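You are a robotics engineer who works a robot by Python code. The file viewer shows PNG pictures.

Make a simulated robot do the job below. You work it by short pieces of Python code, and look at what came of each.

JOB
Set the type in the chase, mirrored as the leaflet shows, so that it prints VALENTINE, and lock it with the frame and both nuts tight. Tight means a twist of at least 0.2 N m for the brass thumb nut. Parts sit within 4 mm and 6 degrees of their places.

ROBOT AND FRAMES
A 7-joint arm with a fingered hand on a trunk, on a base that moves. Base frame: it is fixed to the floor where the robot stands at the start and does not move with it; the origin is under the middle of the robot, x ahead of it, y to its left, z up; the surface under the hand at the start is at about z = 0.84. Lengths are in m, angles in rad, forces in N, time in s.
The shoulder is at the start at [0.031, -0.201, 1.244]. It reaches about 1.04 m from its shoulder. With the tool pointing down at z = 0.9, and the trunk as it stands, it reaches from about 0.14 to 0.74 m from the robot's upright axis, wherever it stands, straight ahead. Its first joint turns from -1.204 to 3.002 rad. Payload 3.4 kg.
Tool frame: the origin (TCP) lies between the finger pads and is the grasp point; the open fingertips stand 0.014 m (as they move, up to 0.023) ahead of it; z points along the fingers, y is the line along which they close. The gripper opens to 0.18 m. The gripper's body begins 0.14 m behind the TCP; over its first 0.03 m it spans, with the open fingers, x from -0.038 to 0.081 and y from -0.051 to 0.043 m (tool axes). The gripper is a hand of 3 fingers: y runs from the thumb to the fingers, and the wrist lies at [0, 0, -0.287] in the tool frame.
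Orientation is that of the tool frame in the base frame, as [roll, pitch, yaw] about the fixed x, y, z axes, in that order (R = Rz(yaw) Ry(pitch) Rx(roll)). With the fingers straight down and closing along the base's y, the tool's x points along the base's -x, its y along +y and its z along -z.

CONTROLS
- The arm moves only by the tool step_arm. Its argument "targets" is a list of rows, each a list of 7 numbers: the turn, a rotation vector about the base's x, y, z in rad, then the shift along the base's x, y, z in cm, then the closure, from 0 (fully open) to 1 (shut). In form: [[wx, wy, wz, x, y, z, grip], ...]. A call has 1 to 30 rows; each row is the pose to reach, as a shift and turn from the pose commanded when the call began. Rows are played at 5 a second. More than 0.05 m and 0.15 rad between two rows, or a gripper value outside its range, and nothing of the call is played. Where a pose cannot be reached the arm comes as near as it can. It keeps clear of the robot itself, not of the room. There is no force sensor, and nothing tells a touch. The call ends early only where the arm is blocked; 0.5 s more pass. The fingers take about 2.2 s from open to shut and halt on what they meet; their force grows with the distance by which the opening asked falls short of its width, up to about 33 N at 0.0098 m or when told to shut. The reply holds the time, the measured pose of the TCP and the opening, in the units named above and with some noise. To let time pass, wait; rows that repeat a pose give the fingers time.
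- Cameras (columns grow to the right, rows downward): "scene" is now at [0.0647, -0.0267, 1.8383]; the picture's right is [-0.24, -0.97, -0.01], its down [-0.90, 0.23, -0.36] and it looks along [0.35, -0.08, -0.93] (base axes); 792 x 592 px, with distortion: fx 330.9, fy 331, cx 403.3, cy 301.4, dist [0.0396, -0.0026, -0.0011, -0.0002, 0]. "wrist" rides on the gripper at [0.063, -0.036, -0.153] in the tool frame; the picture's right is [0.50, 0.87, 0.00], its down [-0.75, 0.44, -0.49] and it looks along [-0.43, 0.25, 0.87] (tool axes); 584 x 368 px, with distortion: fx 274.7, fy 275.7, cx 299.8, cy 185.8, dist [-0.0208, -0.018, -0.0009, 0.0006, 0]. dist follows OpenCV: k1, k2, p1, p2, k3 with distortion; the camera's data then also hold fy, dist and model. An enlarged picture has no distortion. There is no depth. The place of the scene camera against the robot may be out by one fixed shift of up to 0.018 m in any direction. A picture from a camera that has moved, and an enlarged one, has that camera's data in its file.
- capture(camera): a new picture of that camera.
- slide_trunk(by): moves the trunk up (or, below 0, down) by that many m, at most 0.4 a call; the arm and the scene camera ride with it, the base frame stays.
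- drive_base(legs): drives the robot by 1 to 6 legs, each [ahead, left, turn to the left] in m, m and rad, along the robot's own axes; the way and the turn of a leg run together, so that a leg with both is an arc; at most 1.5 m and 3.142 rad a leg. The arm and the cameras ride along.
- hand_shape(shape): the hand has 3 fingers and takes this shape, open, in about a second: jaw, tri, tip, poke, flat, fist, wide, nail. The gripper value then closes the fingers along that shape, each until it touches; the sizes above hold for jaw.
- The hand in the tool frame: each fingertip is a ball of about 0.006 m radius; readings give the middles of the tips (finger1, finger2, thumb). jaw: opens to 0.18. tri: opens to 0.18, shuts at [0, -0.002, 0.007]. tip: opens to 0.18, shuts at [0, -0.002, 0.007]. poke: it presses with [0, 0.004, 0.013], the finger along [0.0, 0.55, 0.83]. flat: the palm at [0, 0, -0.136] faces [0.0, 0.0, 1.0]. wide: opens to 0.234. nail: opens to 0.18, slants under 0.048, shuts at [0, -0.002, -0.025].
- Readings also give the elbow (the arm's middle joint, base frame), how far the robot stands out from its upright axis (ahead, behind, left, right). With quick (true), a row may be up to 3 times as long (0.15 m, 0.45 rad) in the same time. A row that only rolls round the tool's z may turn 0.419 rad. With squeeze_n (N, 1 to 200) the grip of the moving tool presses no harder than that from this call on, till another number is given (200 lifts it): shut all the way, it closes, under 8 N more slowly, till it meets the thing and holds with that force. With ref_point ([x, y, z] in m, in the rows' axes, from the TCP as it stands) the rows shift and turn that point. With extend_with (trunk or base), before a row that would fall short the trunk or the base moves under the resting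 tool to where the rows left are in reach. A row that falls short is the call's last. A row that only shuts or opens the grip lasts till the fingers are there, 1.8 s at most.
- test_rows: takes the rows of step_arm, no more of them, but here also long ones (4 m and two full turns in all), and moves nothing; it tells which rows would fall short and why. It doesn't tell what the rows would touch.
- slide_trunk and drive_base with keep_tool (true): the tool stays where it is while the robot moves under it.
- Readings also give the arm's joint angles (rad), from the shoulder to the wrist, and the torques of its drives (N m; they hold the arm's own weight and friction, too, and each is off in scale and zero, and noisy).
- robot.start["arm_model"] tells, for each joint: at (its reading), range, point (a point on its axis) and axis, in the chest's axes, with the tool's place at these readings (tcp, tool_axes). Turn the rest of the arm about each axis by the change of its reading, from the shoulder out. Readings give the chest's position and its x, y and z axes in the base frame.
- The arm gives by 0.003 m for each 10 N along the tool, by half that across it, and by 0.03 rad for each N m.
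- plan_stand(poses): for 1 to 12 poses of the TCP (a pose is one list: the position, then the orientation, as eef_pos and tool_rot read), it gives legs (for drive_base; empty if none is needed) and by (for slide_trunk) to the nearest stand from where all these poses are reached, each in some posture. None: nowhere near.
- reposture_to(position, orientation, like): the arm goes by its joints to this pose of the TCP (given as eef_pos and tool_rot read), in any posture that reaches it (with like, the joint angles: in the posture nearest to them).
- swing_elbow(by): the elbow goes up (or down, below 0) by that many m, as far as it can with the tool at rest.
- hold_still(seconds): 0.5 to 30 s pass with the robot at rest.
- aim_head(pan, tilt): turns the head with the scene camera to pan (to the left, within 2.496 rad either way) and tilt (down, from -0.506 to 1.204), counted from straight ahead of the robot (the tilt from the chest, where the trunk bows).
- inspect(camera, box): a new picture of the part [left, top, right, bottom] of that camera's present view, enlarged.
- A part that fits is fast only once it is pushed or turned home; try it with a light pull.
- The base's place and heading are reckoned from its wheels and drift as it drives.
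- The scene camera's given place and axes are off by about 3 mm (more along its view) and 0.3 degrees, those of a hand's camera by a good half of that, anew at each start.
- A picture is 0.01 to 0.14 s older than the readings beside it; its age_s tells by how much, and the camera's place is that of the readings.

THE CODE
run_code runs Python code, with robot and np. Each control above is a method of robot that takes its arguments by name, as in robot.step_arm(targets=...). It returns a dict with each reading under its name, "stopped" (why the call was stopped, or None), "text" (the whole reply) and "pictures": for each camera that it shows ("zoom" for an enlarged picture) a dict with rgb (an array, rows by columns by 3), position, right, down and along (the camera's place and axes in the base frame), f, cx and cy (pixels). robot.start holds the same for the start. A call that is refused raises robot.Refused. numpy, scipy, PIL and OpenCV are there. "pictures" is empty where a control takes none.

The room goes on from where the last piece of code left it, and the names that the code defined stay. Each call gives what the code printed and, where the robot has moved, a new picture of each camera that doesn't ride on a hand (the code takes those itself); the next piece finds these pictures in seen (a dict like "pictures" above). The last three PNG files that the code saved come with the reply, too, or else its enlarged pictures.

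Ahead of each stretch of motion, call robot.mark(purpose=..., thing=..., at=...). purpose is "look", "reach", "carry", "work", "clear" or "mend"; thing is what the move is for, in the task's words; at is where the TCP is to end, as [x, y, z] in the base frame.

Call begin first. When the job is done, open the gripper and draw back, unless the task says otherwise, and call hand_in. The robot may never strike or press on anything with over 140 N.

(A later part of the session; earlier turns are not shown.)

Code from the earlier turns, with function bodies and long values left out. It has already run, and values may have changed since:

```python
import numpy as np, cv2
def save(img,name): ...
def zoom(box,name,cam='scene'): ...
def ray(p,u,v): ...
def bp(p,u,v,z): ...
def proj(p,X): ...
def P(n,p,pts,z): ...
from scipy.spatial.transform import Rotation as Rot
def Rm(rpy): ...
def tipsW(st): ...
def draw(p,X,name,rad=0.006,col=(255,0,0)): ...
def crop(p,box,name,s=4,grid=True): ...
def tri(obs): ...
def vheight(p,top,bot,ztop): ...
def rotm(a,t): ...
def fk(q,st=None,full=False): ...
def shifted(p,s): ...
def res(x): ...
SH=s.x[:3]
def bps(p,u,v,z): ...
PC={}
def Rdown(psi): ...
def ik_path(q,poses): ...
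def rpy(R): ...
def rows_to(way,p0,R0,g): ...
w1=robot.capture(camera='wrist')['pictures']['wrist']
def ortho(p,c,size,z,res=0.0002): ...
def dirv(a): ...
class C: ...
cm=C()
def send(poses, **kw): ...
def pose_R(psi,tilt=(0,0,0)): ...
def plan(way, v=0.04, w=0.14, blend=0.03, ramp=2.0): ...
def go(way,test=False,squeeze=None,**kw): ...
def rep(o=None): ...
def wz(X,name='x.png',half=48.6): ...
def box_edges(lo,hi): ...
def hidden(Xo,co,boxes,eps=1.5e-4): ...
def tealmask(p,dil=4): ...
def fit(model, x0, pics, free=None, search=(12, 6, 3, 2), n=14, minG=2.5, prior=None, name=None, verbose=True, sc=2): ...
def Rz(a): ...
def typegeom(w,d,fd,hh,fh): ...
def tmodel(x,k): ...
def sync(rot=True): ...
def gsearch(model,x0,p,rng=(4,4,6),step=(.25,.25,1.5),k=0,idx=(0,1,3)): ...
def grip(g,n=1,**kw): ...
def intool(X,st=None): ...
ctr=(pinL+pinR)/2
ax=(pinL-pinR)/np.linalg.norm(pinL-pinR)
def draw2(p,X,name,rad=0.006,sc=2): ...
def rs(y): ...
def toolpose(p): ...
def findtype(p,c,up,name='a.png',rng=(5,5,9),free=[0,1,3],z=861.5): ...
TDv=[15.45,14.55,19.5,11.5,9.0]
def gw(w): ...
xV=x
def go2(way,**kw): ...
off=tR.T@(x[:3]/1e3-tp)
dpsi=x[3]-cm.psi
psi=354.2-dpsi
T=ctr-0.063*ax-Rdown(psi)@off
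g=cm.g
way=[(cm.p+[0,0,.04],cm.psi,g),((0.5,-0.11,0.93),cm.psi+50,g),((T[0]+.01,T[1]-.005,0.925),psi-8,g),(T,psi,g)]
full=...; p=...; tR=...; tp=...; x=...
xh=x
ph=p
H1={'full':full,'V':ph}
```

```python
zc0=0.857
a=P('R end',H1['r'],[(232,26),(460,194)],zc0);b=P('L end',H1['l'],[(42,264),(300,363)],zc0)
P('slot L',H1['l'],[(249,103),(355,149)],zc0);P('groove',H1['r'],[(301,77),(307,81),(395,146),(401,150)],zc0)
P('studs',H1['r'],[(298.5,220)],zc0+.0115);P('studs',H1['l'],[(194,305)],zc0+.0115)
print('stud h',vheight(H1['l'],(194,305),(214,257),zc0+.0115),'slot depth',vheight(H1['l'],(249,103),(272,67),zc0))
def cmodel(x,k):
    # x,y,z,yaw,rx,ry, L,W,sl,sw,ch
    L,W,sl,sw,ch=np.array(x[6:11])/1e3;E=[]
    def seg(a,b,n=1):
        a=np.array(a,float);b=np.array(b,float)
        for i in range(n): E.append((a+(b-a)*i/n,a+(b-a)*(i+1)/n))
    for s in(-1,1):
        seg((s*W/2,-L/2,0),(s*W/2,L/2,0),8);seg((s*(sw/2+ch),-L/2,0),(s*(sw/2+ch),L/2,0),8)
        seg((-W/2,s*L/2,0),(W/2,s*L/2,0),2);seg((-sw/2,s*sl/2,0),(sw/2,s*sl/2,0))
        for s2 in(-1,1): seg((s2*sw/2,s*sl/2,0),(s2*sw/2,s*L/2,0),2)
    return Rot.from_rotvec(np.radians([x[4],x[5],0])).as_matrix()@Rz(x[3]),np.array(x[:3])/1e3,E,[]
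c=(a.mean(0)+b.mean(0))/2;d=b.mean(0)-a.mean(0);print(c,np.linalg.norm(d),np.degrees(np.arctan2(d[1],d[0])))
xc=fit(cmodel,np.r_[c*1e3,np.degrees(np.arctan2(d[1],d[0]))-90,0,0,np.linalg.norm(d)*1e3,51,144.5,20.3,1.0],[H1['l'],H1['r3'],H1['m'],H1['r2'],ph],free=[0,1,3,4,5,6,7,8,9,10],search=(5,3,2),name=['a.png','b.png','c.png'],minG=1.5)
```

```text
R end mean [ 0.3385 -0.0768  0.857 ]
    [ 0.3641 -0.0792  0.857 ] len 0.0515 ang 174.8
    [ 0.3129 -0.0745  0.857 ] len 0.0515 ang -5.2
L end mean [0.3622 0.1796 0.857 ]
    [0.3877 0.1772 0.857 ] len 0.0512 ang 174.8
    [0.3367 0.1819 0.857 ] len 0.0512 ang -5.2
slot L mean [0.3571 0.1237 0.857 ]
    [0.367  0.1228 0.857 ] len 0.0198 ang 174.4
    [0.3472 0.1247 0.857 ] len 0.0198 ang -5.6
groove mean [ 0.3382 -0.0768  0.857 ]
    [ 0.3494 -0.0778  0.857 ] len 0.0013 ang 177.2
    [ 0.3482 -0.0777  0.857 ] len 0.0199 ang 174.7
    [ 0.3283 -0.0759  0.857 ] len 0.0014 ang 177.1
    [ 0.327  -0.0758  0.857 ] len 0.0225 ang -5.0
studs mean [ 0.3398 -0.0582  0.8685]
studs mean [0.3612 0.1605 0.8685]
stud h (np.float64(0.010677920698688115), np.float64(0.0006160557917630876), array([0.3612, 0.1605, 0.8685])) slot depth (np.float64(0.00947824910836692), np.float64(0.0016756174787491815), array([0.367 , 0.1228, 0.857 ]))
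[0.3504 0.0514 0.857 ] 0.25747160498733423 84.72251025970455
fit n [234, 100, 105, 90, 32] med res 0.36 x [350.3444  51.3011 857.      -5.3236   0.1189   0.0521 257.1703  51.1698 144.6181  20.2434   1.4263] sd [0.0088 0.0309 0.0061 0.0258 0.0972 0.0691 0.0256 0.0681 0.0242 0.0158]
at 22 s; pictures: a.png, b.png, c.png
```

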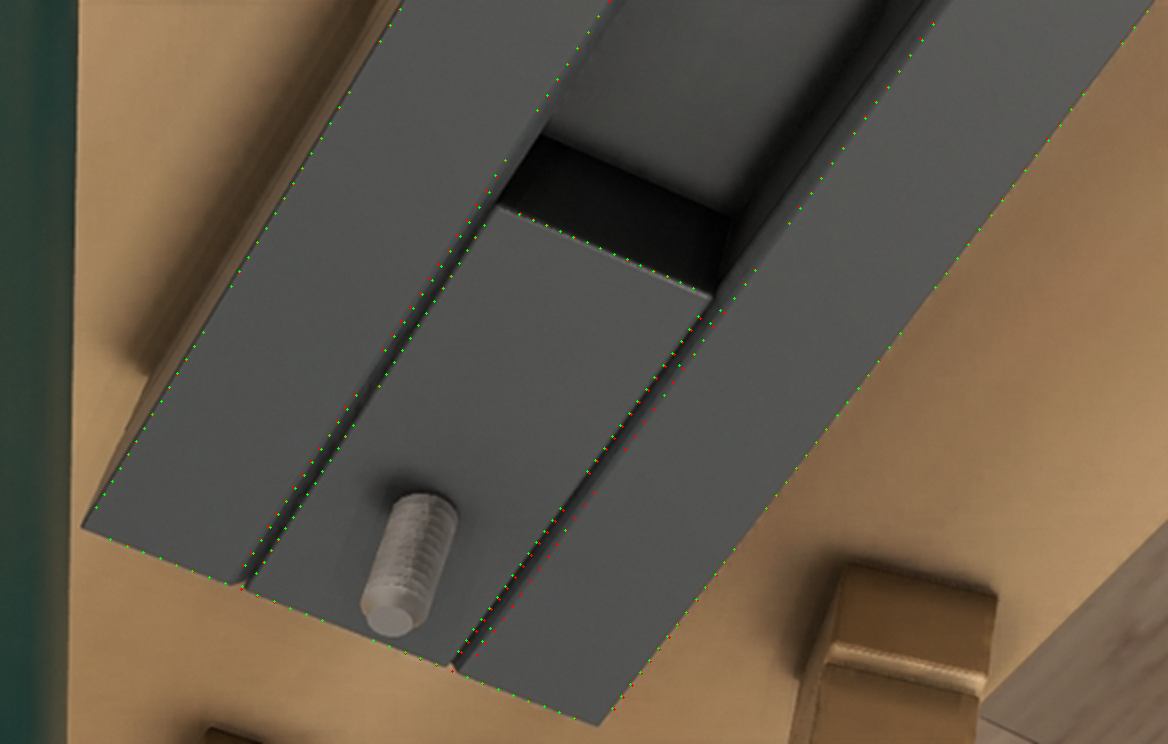

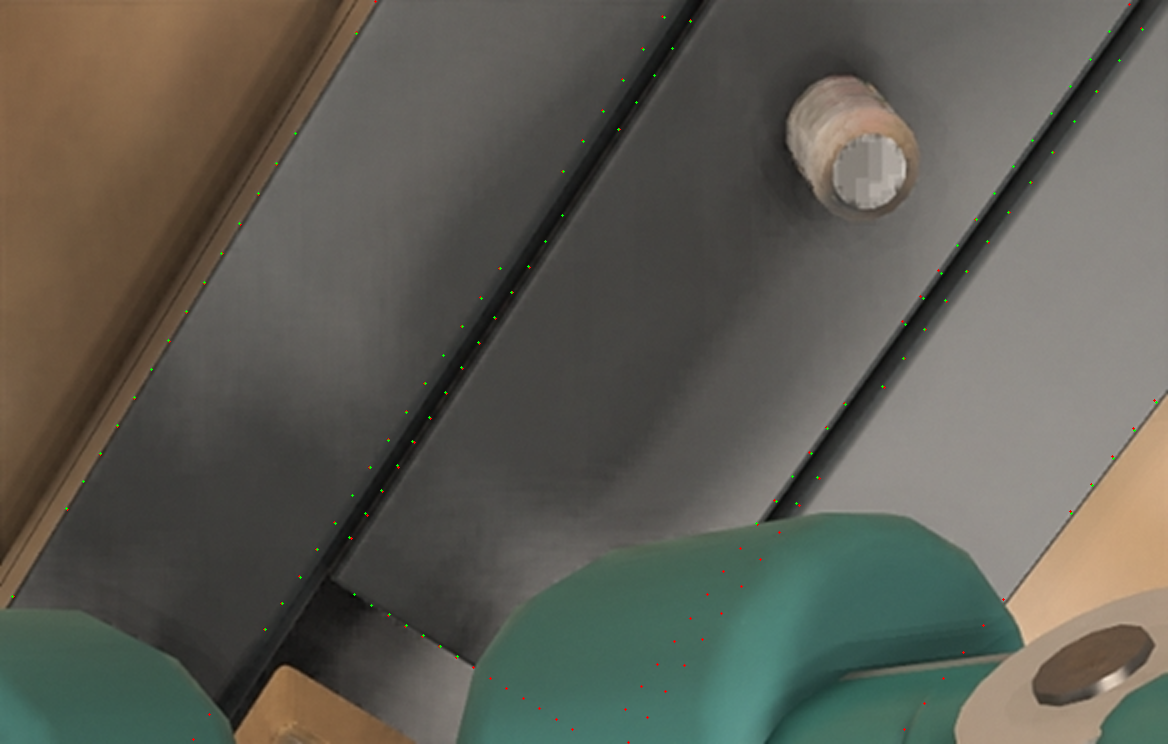

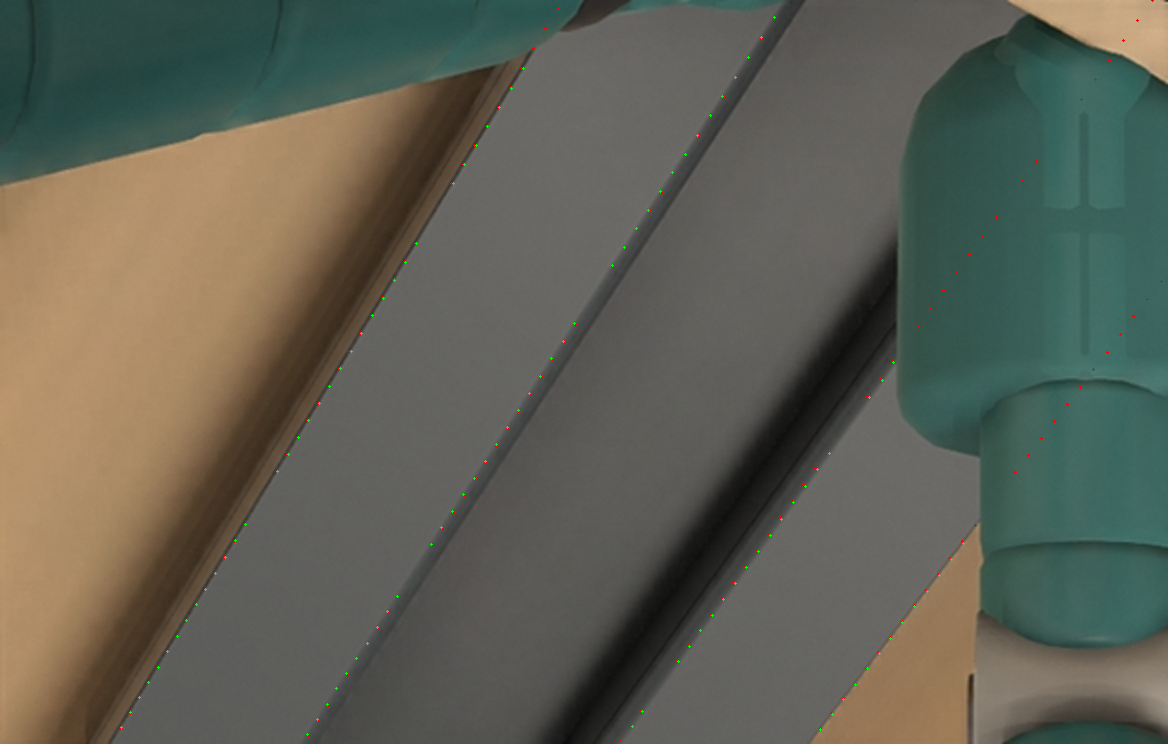

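```python
FM=np.zeros((368,584),np.uint8)
for poly in ([(80,368),(126,165),(146,144),(185,146),(250,141),(262,168),(188,193),(189,368)],[(522,368),(470,160),(455,145),(375,128),(355,128),(356,160),(417,190),(425,368)],[(283,215),(321,215),(324,368),(282,368)]):
    cv2.fillPoly(FM,[np.array(poly)],1)
def addmask(z,full):
    H,W=z['rgb'].shape[:2];u,v=np.meshgrid(np.arange(0,W,4)+1.5,np.arange(0,H,4)+1.5)
    d=np.stack([(u-z['cx'])/z['f'],(v-z['cy'])/z['f'],np.ones_like(u)],-1).reshape(-1,3)@np.array([z['right'],z['down'],z['along']])
    uv=proj(full,full['position']+d).round().astype(int)
    m=FM[np.clip(uv[:,1],0,367),np.clip(uv[:,0],0,583)].reshape(u.shape)
    z['mask']=cv2.resize(m,(W,H),interpolation=cv2.INTER_NEAREST)>0;return z
def wzz(full,X,half=48.6):
    u,v=proj(full,X)[0];hw,hh=half,half*368/584
    u=np.clip(u,hw,584-hw);v=np.clip(v,hh,368-hh)
    return addmask(robot.inspect(camera='wrist',box=[int(round(u-hw)),int(round(v-hh)),int(round(u+hw)),int(round(v+hh))])['pictures']['zoom'],full)
SET=[]   # slot positions (m) of the letters that are in
def cmodel2(x,k):
    R,t,E,B=cmodel(x,k)
    B=[(np.array([-.0102,s-.0085,-.009]),np.array([.0102,s+.0085,.0005])) for s in SET]+[(np.array([-.008,s-.0085,0]),np.array([.008,s+.0085,.013])) for s in SET]+[(np.array([-.003,s-.003,0]),np.array([.003,s+.003,.012])) for s in(-.11,.11)]
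    return R,t,E,B
def Cw(xc,v): 
    R,t,_,_=cmodel(xc,0);return t+R@np.array(v)
def Cl(xc,X):
    R,t,_,_=cmodel(xc,0);return R.T@(np.array(X)-t)
def findchase(full,extra=[],name=None,x0=None):
    x0=XC if x0 is None else x0
    pics=[]
    for s in(-.11,-.06,0,.06,.11):
        X=Cw(x0,[0,s,0]);u,v=proj(full,X)[0]
        if 0<u<584 and 0<v<368: pics.append(wzz(full,X,65))
    pics+=extra
    def pr(x): return np.array([x[4]*2,x[5]*2])
    # coarse stage on shrunk pictures
    small=[]
    for p in pics:
        q=dict(p);q['rgb']=cv2.resize(p['rgb'],None,fx=.25,fy=.25,interpolation=cv2.INTER_AREA);q['f']=p['f']/4;q['cx']=(p['cx']+.5)/4-.5;q['cy']=(p['cy']+.5)/4-.5
        q['mask']=cv2.resize(p['mask'].astype(np.uint8),q['rgb'].shape[1::-1],interpolation=cv2.INTER_NEAREST)>0;small.append(q)
    def outer(x,k):
        R,t,E,B=cmodel2(x,k);return R,t,[e for e in E if abs(e[0][0])>.02 or abs(e[1][0])>.02 or (abs(e[0][1])>.12 and abs(e[1][1])>.12)],B
    x=fit(outer,x0,small,free=[0,1,2,3],search=(8,5,3),minG=6,verbose=False)
    x=fit(outer,x,pics,free=[0,1,2,3,4,5],search=(5,3),minG=3,verbose=False,prior=pr)
    return fit(cmodel2,x,pics,free=[0,1,2,3,4,5],search=(3,2),minG=1.5,prior=pr,name=name),pics
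XC=xc.copy();XC[4:6]=0
def relpose(x,xc):
    R,t,_,_=tmodel(x,0);Rc=cmodel(xc,0)[0];h=(x[9]+x[10])/1e3
    foot=Cl(xc,t+R@[0,0,-h]);rv=np.degrees(Rot.from_matrix(Rc.T@R).as_rotvec())
    print('foot in chase mm',(foot*1e3).round(2),'top',(Cl(xc,t)*1e3).round(2),'rot',rv.round(2));return foot,rv
def measure(up=None,show=True):
    global off
    full=robot.capture(camera='wrist')['pictures']['wrist'];tp,tR=toolpose(full);c=tp+tR@off
    p=wzz(full,c-[0,0,.008]);x=findtype(p,c,XC[3] if up is None else up,rng=(2,2,6),free=[0,1,3,4,5],z=c[2]*1e3,name='a.png' if show else None)
    off=tR.T@(x[:3]/1e3-tp);print('in hand',off*1e3,'tool by cam - cmd',((tp-cm.p)*1e3).round(1))
    xc,pics=findchase(full)
    return x,xc,full,p
def shift_to(x,xc,foot_target,yaw=True,tilt=False):
    # commanded pose that brings the foot centre to foot_target (chase frame), upright with the chase's yaw
    R,t,_,_=tmodel(x,0);Rc=cmodel(xc,0)[0];h=(x[9]+x[10])/1e3;F=t+R@[0,0,-h]
    rv=Rot.from_matrix(Rc@R.T).as_rotvec()
    if not tilt: rv[:2]=0
    if not yaw: rv[2]=0
    dR=Rot.from_rotvec(rv).as_matrix();lever=cm.R@off+R@[0,0,-h]
    return cm.p+(Cw(xc,foot_target)-F)-(dR@lever-lever),dR@cm.R,np.degrees(rv[2])
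def line(pts,R1=None,g=None,v=0.01,dpsi=0):
    # short eased path through pts, orientation blended in the first half
    P_=np.array([cm.p]+[np.array(q) for q in pts]);L=np.r_[0,np.cumsum(np.linalg.norm(np.diff(P_,axis=0),axis=1)+1e-9)]
    rv=np.zeros(3) if R1 is None else Rot.from_matrix(R1@cm.R.T).as_rotvec();out=[];R0=cm.R
    for i in range(1,len(P_)):
        n=max(1,int(np.ceil((L[i]-L[i-1])/v)),int(np.ceil(np.linalg.norm(rv)/.14)) if i==1 else 1)
        for k in range(1,n+1):
            out.append((P_[i-1]+(P_[i]-P_[i-1])*k/n,Rot.from_rotvec(rv*(k/n if i==1 else 1)).as_matrix()@R0,cm.g if g is None else g))
    cm.psi+=dpsi;return send(out)
off=tR.T@(xh[:3]/1e3-tp)
relpose(xh,xc)
Pn,Rn,dp=shift_to(xh,xc,[0,-0.0625,0.003]);print(Pn-cm.p,dp)
line([Pn],Rn,dpsi=dp);rep()
x,xc,full,p=measure();relpose(x,xc)
```

```text
foot in chase mm [  3.1  -64.03  18.09] top [  2.58 -63.98  38.59] rot [-0.15 -1.45  0.82]
[-0.003   0.0018 -0.0151] -0.8190227162921967
t 23.6 pos [ 0.3478 -0.01    0.8838] err mm [-0.   0.9  1.9] rot err deg [0.48 0.29 0.12] w 0.0158
  tips [[0.013, 0.0073, 0.0069], [-0.0126, 0.006, 0.0073], [0.0004, -0.0111, 0.0056]] q [1.297, 0.916, -1.417, 2.206, 1.368, -1.604, -1.806] tau [17.07, 2.36, 9.44, 1.44, -0.72, 0.04, -0.06] elbow [0.1489, -0.3187, 1.1648] chest [-0.1167, 0.1629, 1.2423]
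fit n [79] med res 0.26 x [343.7152 -12.012  879.9402  -5.184   -0.0113  -1.2774  15.45    14.55    19.5     11.5      9.    ] sd [0.0168 0.0278 0.2058 0.1237 0.1427]
in hand [-0.2861  3.2889  5.2438] tool by cam - cmd [-0.8 -1.6  3.2]
fit n [105, 41, 76, 167, 150] med res 0.23 x [351.3023  50.6274 862.7873  -5.4323  -0.0877  -1.674  257.1703  51.1698 144.6181  20.2434   1.4263] sd [0.0353 0.0235 0.2057 0.0095 0.0384 0.2589]
foot in chase mm [ -1.26 -63.04  -3.23] top [ -1.12 -63.05  17.27] rot [0.04 0.4  0.25]
at 24 s; pictures: scene, a.png
```

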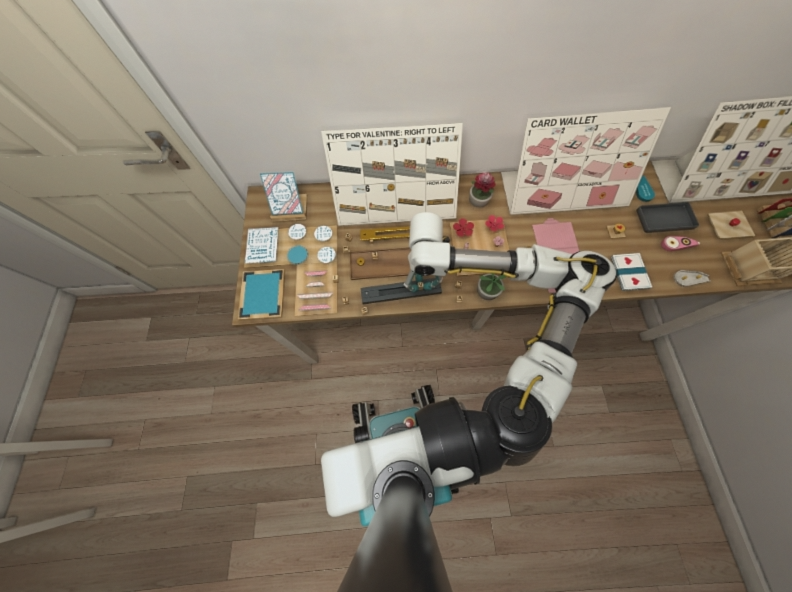

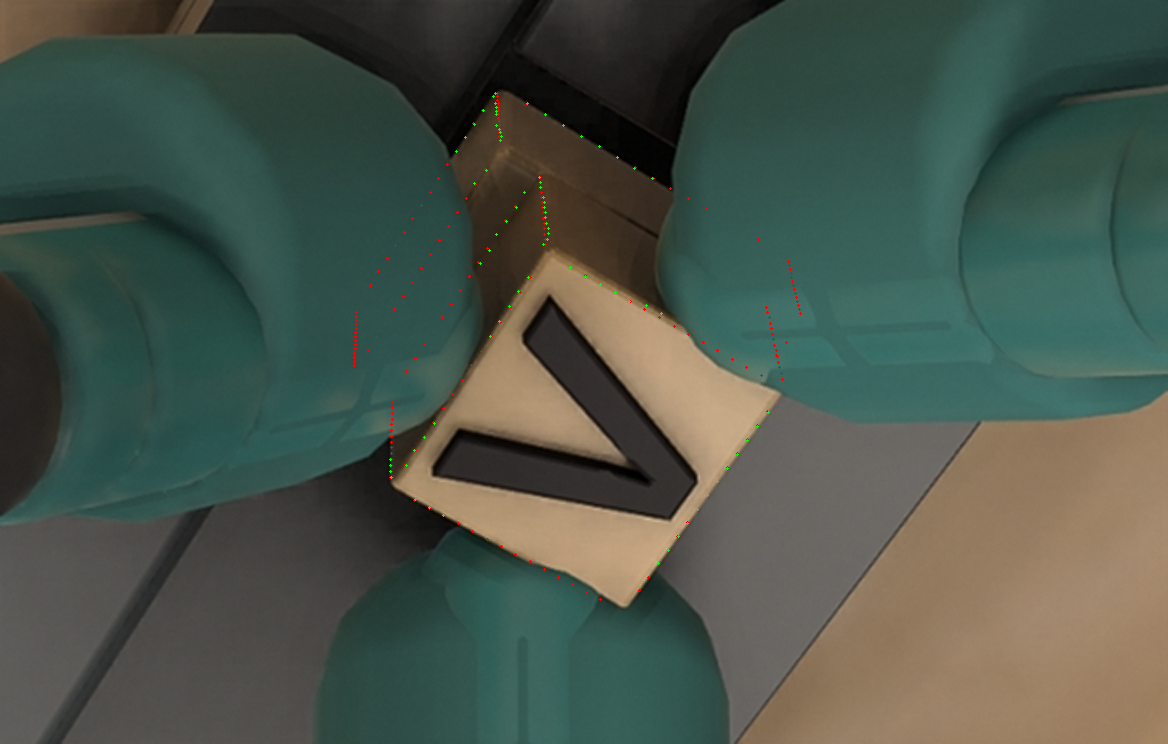

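```python
_,pics=findchase(full)
xc=fit(cmodel2,XC,pics,free=[0,1,2,3],search=(10,6,3,2),minG=1.5,name=['a.png','b.png',None,'c.png']);relpose(x,xc)
```

```text
fit n [105, 41, 76, 169, 151] med res 0.22 x [351.3069  50.6611 862.8023  -5.4301  -0.0947  -1.692  257.1703  51.1698 144.6181  20.2434   1.4263] sd [0.0382 0.0262 0.2222 0.0096 0.0405 0.2789]
fit n [143, 65, 118, 243, 215] med res 0.35 x [349.6903  50.6894 857.7993  -5.4      0.       0.     257.1703  51.1698 144.6181  20.2434   1.4263] sd [0.0083 0.0182 0.0275 0.0045]
foot in chase mm [  0.41 -62.95   1.65] top [ -0.05 -62.99  22.14] rot [ 0.11 -1.27  0.22]
at 24 s; pictures: a.png, b.png, c.png
```

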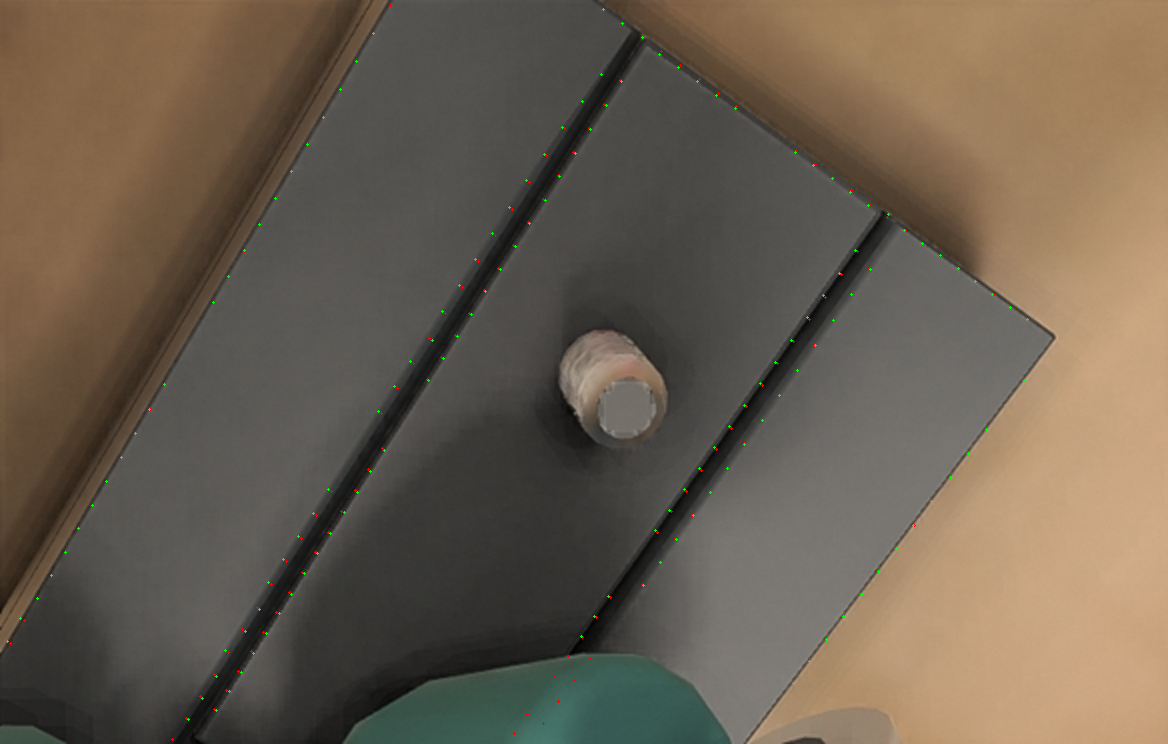

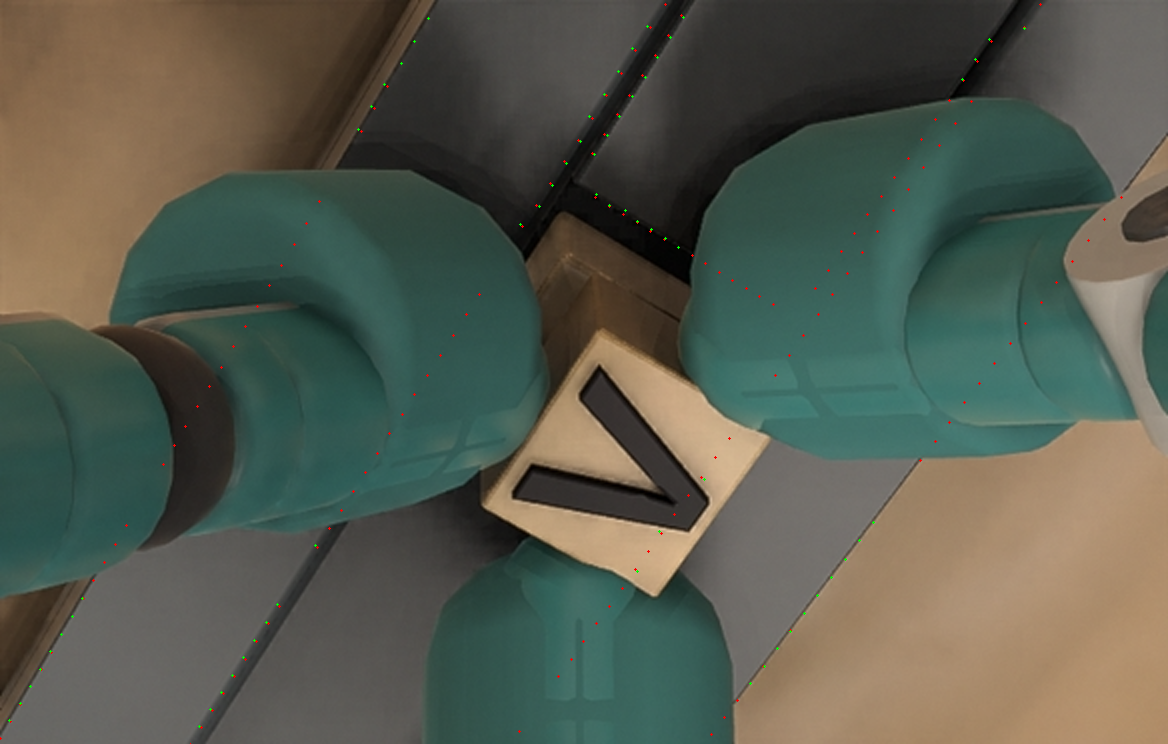

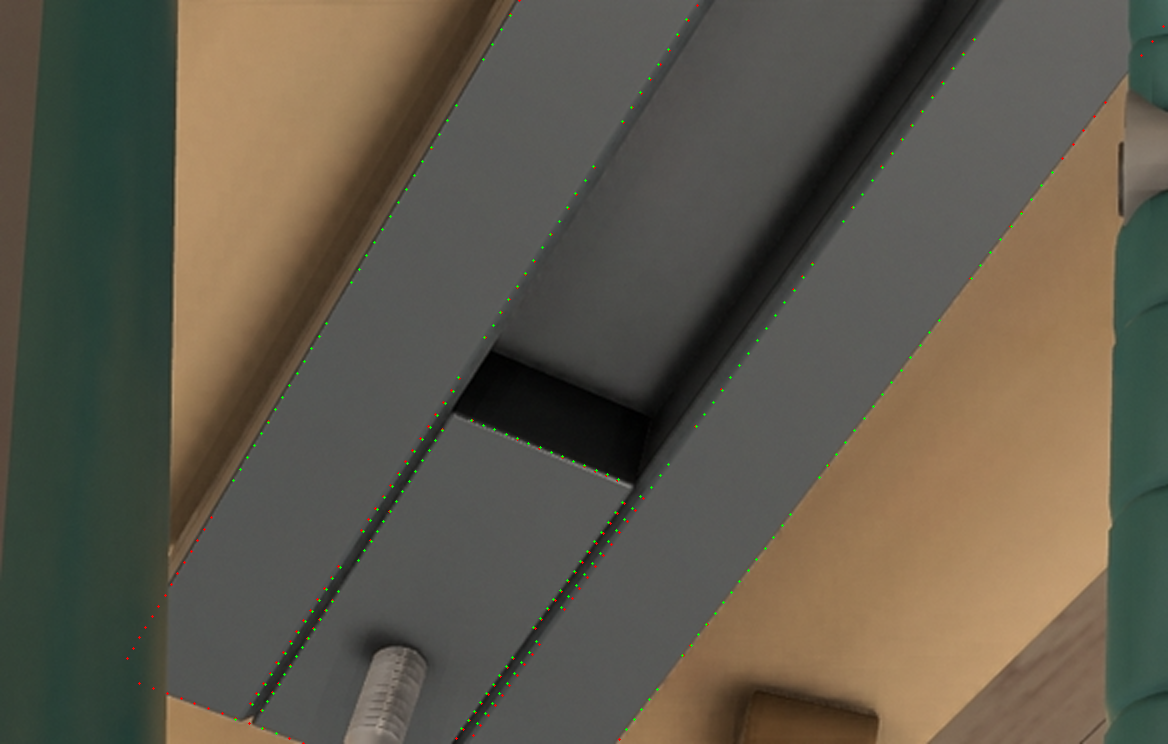

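```python
import re,inspect as _i
def findchase(full,extra=[],name=None,x0=None):
    x0=(XC if x0 is None else x0).copy();x0[4:6]=0
    pics=[]
    for s in(-.11,-.06,0,.06,.11):
        X=Cw(x0,[0,s,0]);u,v=proj(full,X)[0]
        if 0<u<584 and 0<v<368: pics.append(wzz(full,X,65))
    pics+=extra;small=[]
    for p in pics:
        q=dict(p);q['rgb']=cv2.resize(p['rgb'],None,fx=.25,fy=.25,interpolation=cv2.INTER_AREA);q['f']=p['f']/4;q['cx']=(p['cx']+.5)/4-.5;q['cy']=(p['cy']+.5)/4-.5
        q['mask']=cv2.resize(p['mask'].astype(np.uint8),q['rgb'].shape[1::-1],interpolation=cv2.INTER_NEAREST)>0;small.append(q)
    def outer(x,k):
        R,t,E,B=cmodel2(x,k);return R,t,[e for e in E if abs(e[0][0])>.02 or abs(e[1][0])>.02 or (abs(e[0][1])>.12 and abs(e[1][1])>.12)],B
    x=fit(outer,x0,small,free=[0,1,3],search=(8,5),minG=6,verbose=False)
    x=fit(outer,x,pics,free=[0,1,2,3],search=(8,5,3),minG=3,verbose=False)
    return fit(cmodel2,x,pics,free=[0,1,2,3],search=(3,2),minG=1.5,name=name),pics
P1,R1,dp=shift_to(x,xc,[0.0001,-0.063,-0.004]);P2,_,_=shift_to(x,xc,[0.0001,-0.0642,-0.008])
line([P1,P2],R1,v=0.004,dpsi=dp);rep()
x,xc,full,p=measure();relpose(x,xc)
```

```text
t 25.0 pos [ 0.3479 -0.0116  0.8736] err mm [0.5 0.5 1.3] rot err deg [ 0.37  0.41 -0.18] w 0.0152
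  tips [[0.013, 0.0073, 0.0069], [-0.0126, 0.006, 0.0073], [0.0004, -0.0111, 0.0056]] q [1.281, 0.916, -1.424, 2.197, 1.347, -1.59, -1.806] tau [16.83, 3.57, 9.33, 1.53, -0.62, -0.07, -0.07] elbow [0.1498, -0.3194, 1.1613] chest [-0.1168, 0.163, 1.2423]
fit n [80] med res 0.21 x [344.9254 -12.4704 869.7895  -5.7452   0.4218  -0.9552  15.45    14.55    19.5     11.5      9.    ] sd [0.0164 0.0239 0.1727 0.167  0.1542]
in hand [-0.5859  3.4786  5.2473] tool by cam - cmd [ 1.  -1.2  2.7]
fit n [133, 64, 119, 246, 211] med res 0.40 x [350.8156  50.912  857.0919  -5.5406   0.       0.     257.1703  51.1698 144.6181  20.2434   1.4263] sd [0.0081 0.0214 0.026  0.0046]
foot in chase mm [  0.58 -63.47  -7.8 ] top [  0.26 -63.65  12.7 ] rot [ 0.51 -0.91 -0.2 ]
at 25 s; pictures: scene, a.png
```

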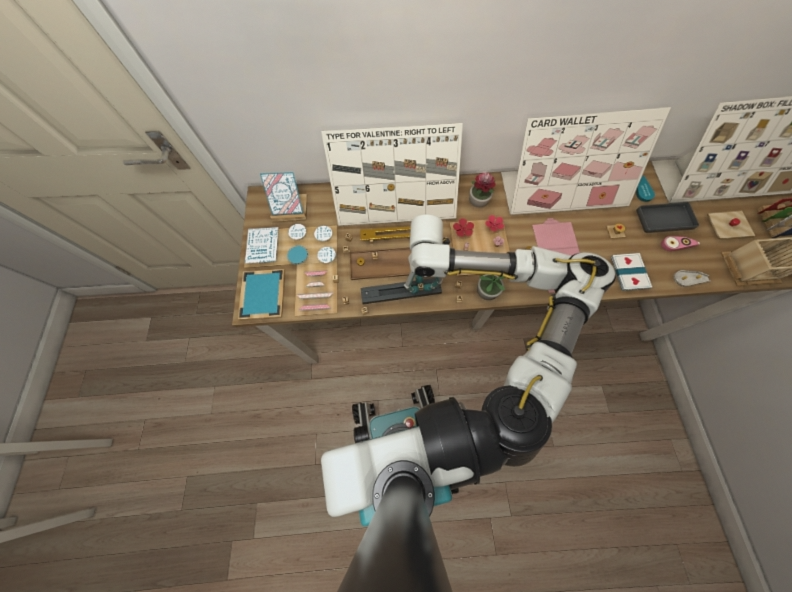

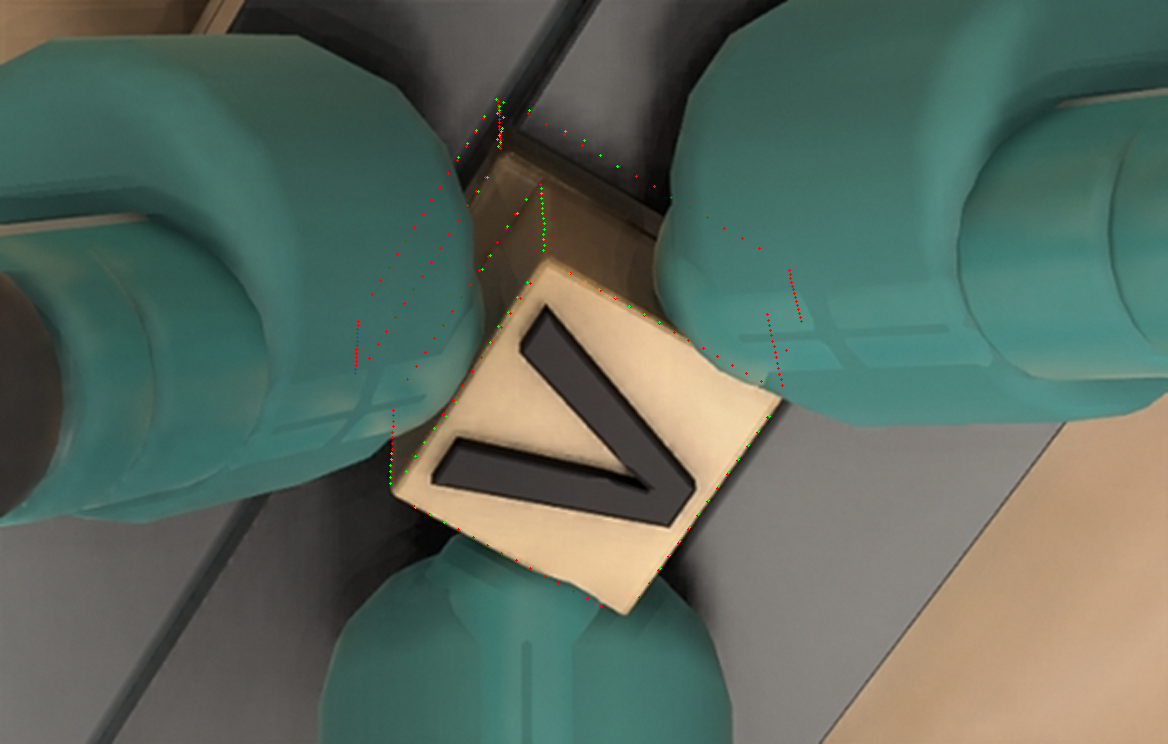

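```python
robot.mark(purpose='clear',thing='type V',at=[float(cm.p[0]),float(cm.p[1]),0.9])
grip(gw(0.029),1);rep()
full=robot.capture(camera='wrist')['pictures']['wrist'];SET=[-0.064]
xc,pics=findchase(full)
c=Cw(xc,[0,-.064,.0115]);p=wzz(full,c-[0,0,.005])
def smodel(x,k):
    R,t,E,B=tmodel(x,k);hh=x[9]/1e3
    return R,t,[e for e in E if min(e[0][2],e[1][2])>-hh-1e-6],B
x=gsearch(smodel,np.r_[c*1e3,xc[3],0,0,TDv],p,rng=(2,2,3),step=(.15,.15,1.5))
x=fit(smodel,x,[p],free=[0,1,3,6,7,8,9],search=(4,3,2),name=['a.png'],minG=1.5);relpose(x,xc)
pA=wzz(full,PC['A'][0]-[.004,0,.01]);xA=findtype(pA,PC['A'][0]-[.004,0,0],-15,name='b.png',rng=(6,6,6),free=[0,1,3,6,7,8,9,10])
xA1=findtype(H1['A'],xA[:3]/1e3,-15,name=None,rng=(6,6,6),free=[0,1,3,6,7,8,9,10])
```

```text
t 26.3 pos [ 0.3479 -0.0118  0.8733] err mm [0.5 0.3 1. ] rot err deg [ 0.37  0.41 -0.18] w 0.0287
  tips [[0.0179, 0.0099, 0.0068], [-0.0176, 0.0096, 0.0079], [-0.0001, -0.0193, 0.0071]] q [1.279, 0.916, -1.426, 2.197, 1.347, -1.59, -1.806] tau [17.58, 2.96, 9.64, 1.91, -0.66, 0.02, -0.05] elbow [0.1498, -0.3194, 1.1613] chest [-0.1167, 0.1629, 1.2423]
fit n [132, 66, 119, 245, 211] med res 0.39 x [350.8512  50.9145 857.0732  -5.5296   0.       0.     257.1703  51.1698 144.6181  20.2434   1.4263] sd [0.008  0.0343 0.0301 0.0045]
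fit n [124] med res 0.24 x [344.4202 -12.1552 868.5732  -4.8779   0.       0.      15.6841  14.683   20.0677  10.2512   9.    ] sd [0.0123 0.015  0.134  0.0317 0.0243 0.0671 0.1531]
foot in chase mm [ -0.32 -63.4   -7.75] top [ -0.32 -63.4   11.5 ] rot [0.   0.   0.65]
fit n [194] med res 0.33 x [ 278.5985 -122.4379  861.5     -14.0435    0.        0.       15.4584   14.4355   19.3367   11.4886    9.1806] sd [0.0182 0.0086 0.0793 0.0181 0.0321 0.0454 0.0627 0.0806]
fit n [196] med res 0.31 x [ 278.3161 -122.1301  861.5     -14.0389    0.        0.       15.4774   14.4578   19.3082   11.539     9.0225] sd [0.0179 0.0098 0.0789 0.0205 0.032  0.0471 0.0692 0.115 ]
at 26 s; pictures: scene, a.png, b.png
```

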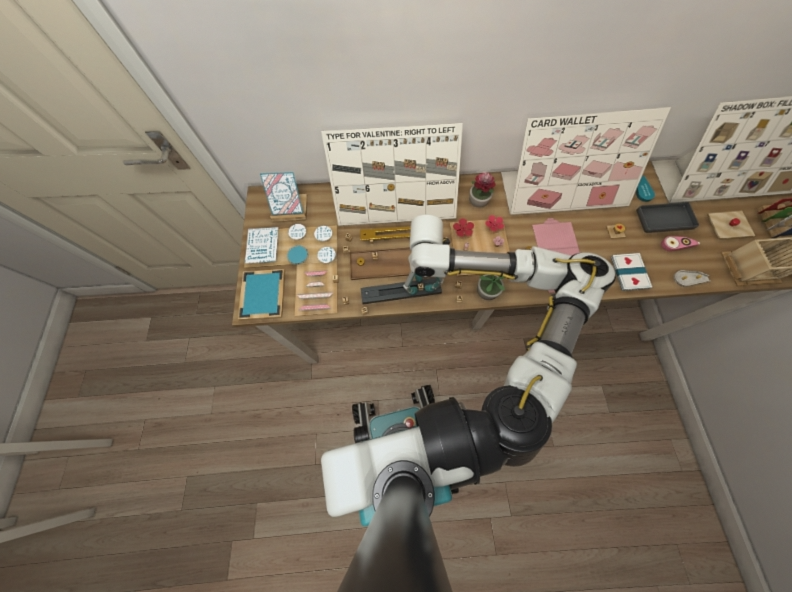

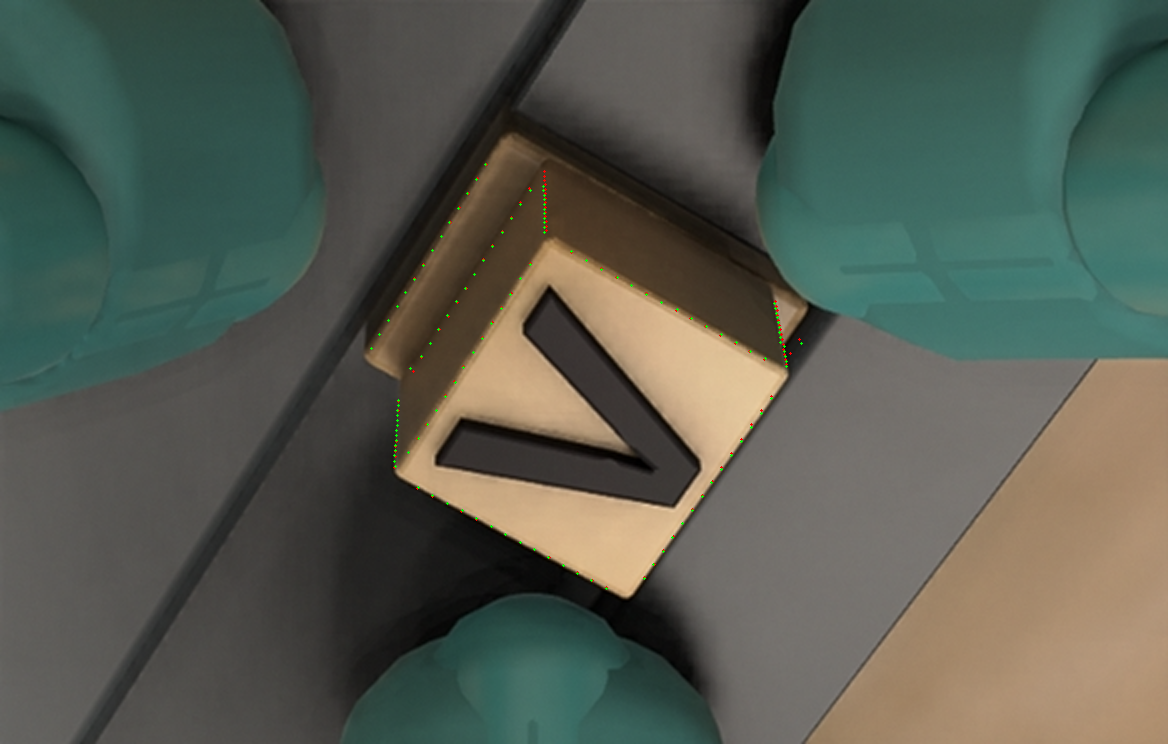

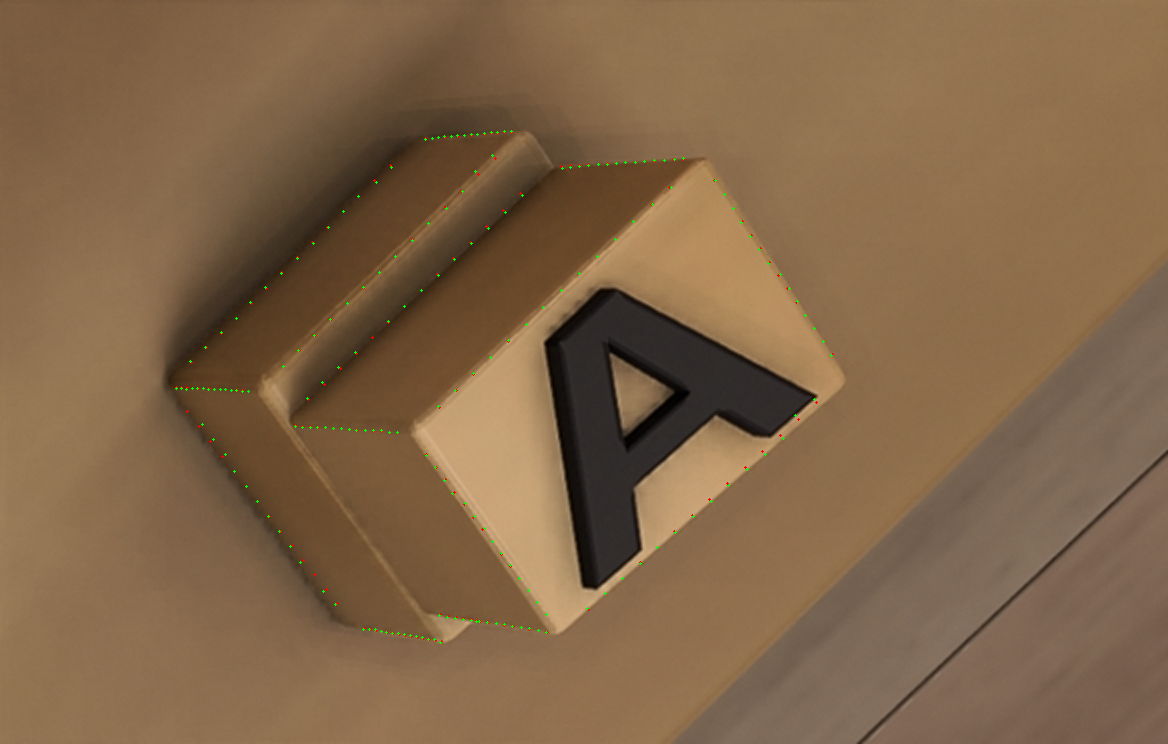

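```python
TDv=[15.65,14.62,19.6,11.6,9.3];ZTOP=859.7;SET=[-0.0634]
xA=findtype(pA,xA[:3]/1e3,-14,name=None,free=[0,1,2,3],z=ZTOP)
save(cv2.resize(w1['rgb'][140:260,310:440],None,fx=6,fy=6,interpolation=cv2.INTER_CUBIC),'a.png')
crop(w1,(310,140,440,260),'a.png',6)
sp=zoom([455,250,535,310],'b.png')
sh=zoom([390,245,470,305],'c.png')
```

```text
fit n [194] med res 0.35 x [ 277.2994 -122.9989  859.4251  -14.0383    0.        0.       15.65     14.62     19.6      11.6       9.3   ] sd [0.0657 0.0308 0.114  0.0694]
at 26 s; pictures: a.png, b.png, c.png
```

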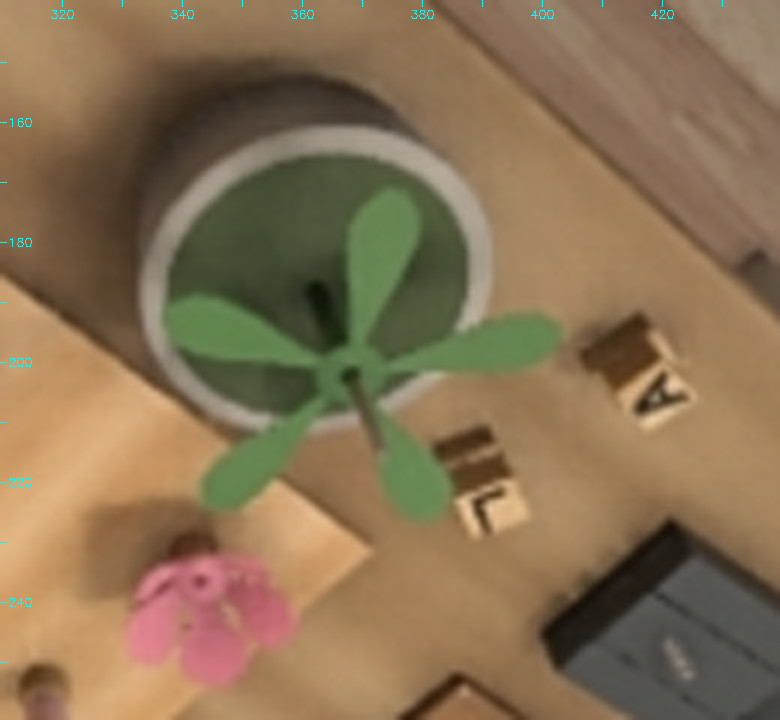

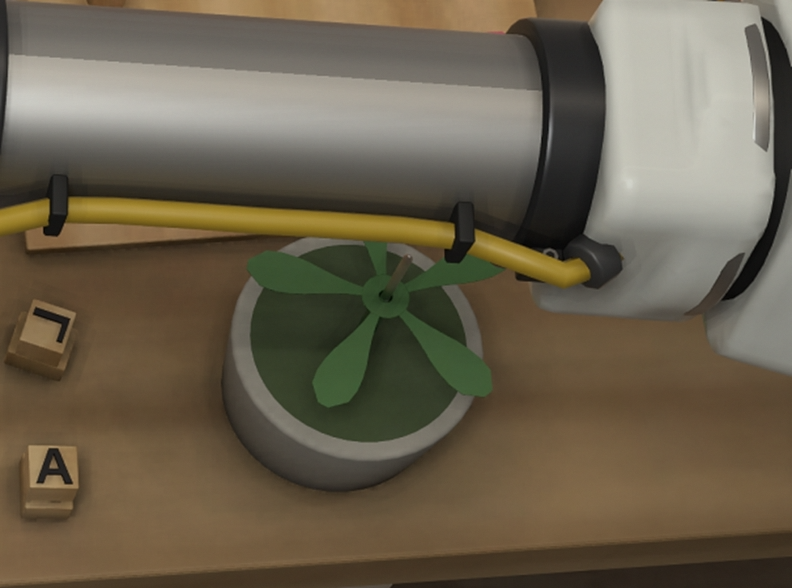

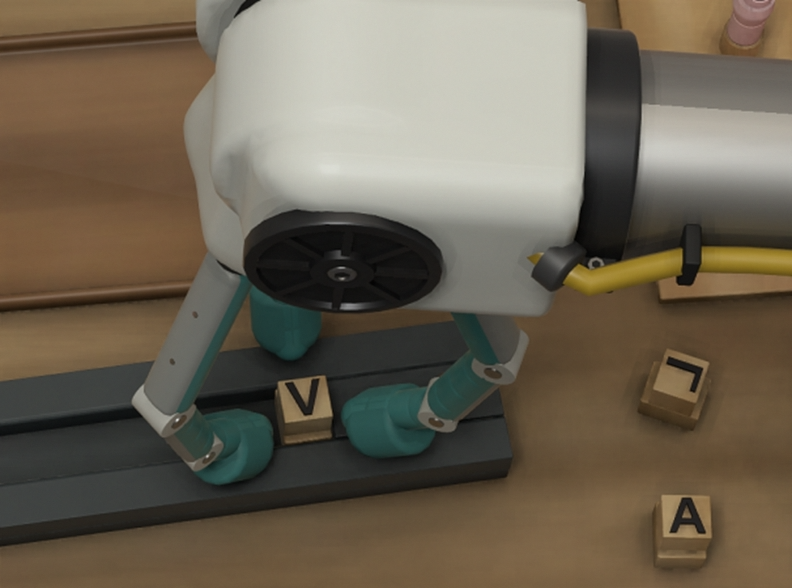

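```python
sps=shifted(sp,SH)
for n,a,b in [('hub',(368,202),(386,297)),('leaf L',(380,226),(248,268)),('leaf near',(403,195),(330,406)),('stem',(373,215),(408,258))]:
    X_,e=tri([(w1,*a),(sps,*b)]);print(n,X_,np.linalg.norm(e[0]))
shs=shifted(sh,SH);save(full['rgb'],'a.png')
tp,tR=toolpose(full)
# knuckles lie in the finger's radial plane
for n,uv,ang in [('k1',(447,160),30),('k2',(371,134),30)]:
    o,d=ray(full,*uv);o=tR.T@(o-tp);d=tR.T@d;nrm=np.array([-np.sin(np.radians(ang)),np.cos(np.radians(ang)),0])
    X_=o+d*((-0.008-o@nrm)/(d@nrm));print(n,X_,np.linalg.norm(X_[:2]))
```

```text
hub [ 0.289  -0.2275  0.9171] 0.0010880921542095762
leaf L [ 0.3108 -0.1899  0.9153] 0.002164117060503879
leaf near [ 0.2581 -0.1976  0.919 ] 0.0015264245711838517
stem [ 0.2893 -0.2275  0.9447] 0.0009867620106029037
k1 [ 0.0537  0.0218 -0.0723] 0.057938220118843156
k2 [ 0.0409  0.0144 -0.026 ] 0.0433768988287684
at 26 s; pictures: a.png
```

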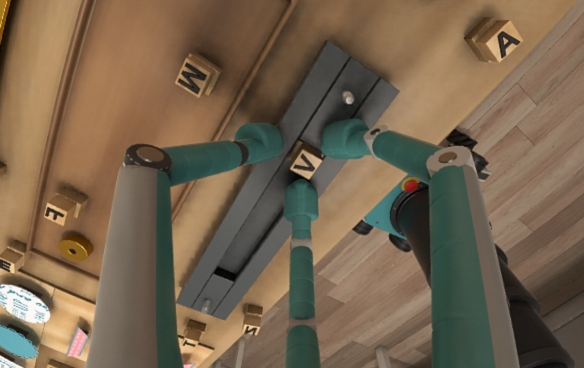

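```python
cm.p=cm.p+np.array([.0007,.0009,.0017])
DEL=np.array([-0.0018,0.0002,0.0012])
def truew(X,p): return np.array(X)+toolpose(p)[1]@DEL
CH=XC.copy();CH[:3]=truew(np.array([350.4,51.0,857.2])/1e3,full)*1e3;CH[3]=-5.42;XC[:4]=[350.4,51.5,857.2,-5.42]
LOC={n:(v[0]+[-0.002,0.002,-0.003],v[1]) for n,v in PC.items()}
LOC['A']=(truew(xA[:3]/1e3,pA),xA[3])
OFF=np.array([0.0048*np.cos(np.pi/6),-0.0048*.5,0.004])   # type's top centre in the tool frame before the pinch
W0=gw(0.029)
def hover(n,psi,via=[],dz=0.018,zt=0.897):
    X,up=LOC[n];G=X-Rdown(psi)@OFF;Hh=G+[0,0,dz]
    d=(Hh-cm.p)*[1,1,0];u=d/np.linalg.norm(d)
    way=[(np.r_[cm.p[:2],zt],cm.psi,W0)]+via+[(np.r_[Hh[:2],zt+.004],psi,W0),(Hh,psi,W0)]
    if not go(way,test=True,blend=.012): return
    robot.mark(purpose='reach',thing='type '+n[0],at=[float(v) for v in G])
    go(way,blend=.012);rep();return look(n)
def look(n):
    X,up=LOC[n]
    full=robot.capture(camera='wrist')['pictures']['wrist'];Xc=X-toolpose(full)[1]@DEL
    p=wzz(full,Xc-[0,0,.008]);x=findtype(p,Xc,up,rng=(7,7,9),z=ZTOP)
    x=fit(tmodel,x,[p],free=[0,1,2,3],search=(3,2),name=['a.png'],minG=1.5)
    tp,tR=toolpose(full);print('type in tool',tR.T@(x[:3]/1e3-tp)*1e3,'yaw',x[3],'tool-cmd',((truew(tp,full)-cm.p)*1e3).round(1))
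    save(full['rgb'],'b.png');return x,full
xg,full=hover('A',226.)
```

```text
8 rows: every row is in reach
fingertips at the last pose, as now bent (base frame): [[0.259, -0.123, 0.873], [0.284, -0.097, 0.873], [0.293, -0.131, 0.873]]
t 28.5 pos [ 0.2792 -0.117   0.8803] err mm [ 0.8 -0.5  0.1] rot err deg [ 0.43  0.19 -0.01] w 0.0287
  tips [[0.0179, 0.0099, 0.0068], [-0.0176, 0.0096, 0.0079], [-0.0001, -0.0193, 0.0071]] q [1.22, 1.271, -1.388, 2.398, 1.358, -1.525, -1.25] tau [11.55, 4.86, 8.35, 1.37, -0.75, 0.08, -0.07] elbow [0.036, -0.3885, 1.1917] chest [-0.1174, 0.1634, 1.242]
fit n [170] med res 0.58 x [ 277.7893 -122.2832  859.7     -15.5864    0.        0.       15.65     14.62     19.6      11.6       9.3   ] sd [0.0133 0.018  0.1129]
fit n [172] med res 0.34 x [ 277.4345 -123.2843  862.1016  -15.4955    0.        0.       15.65     14.62     19.6      11.6       9.3   ] sd [0.019  0.054  0.1469 0.0916]
type in tool [ 3.218  -3.2404 19.5005] yaw -15.495538855751356 tool-cmd [ 0.2 -0.9  0.2]
at 28 s; pictures: scene, a.png, b.png
```

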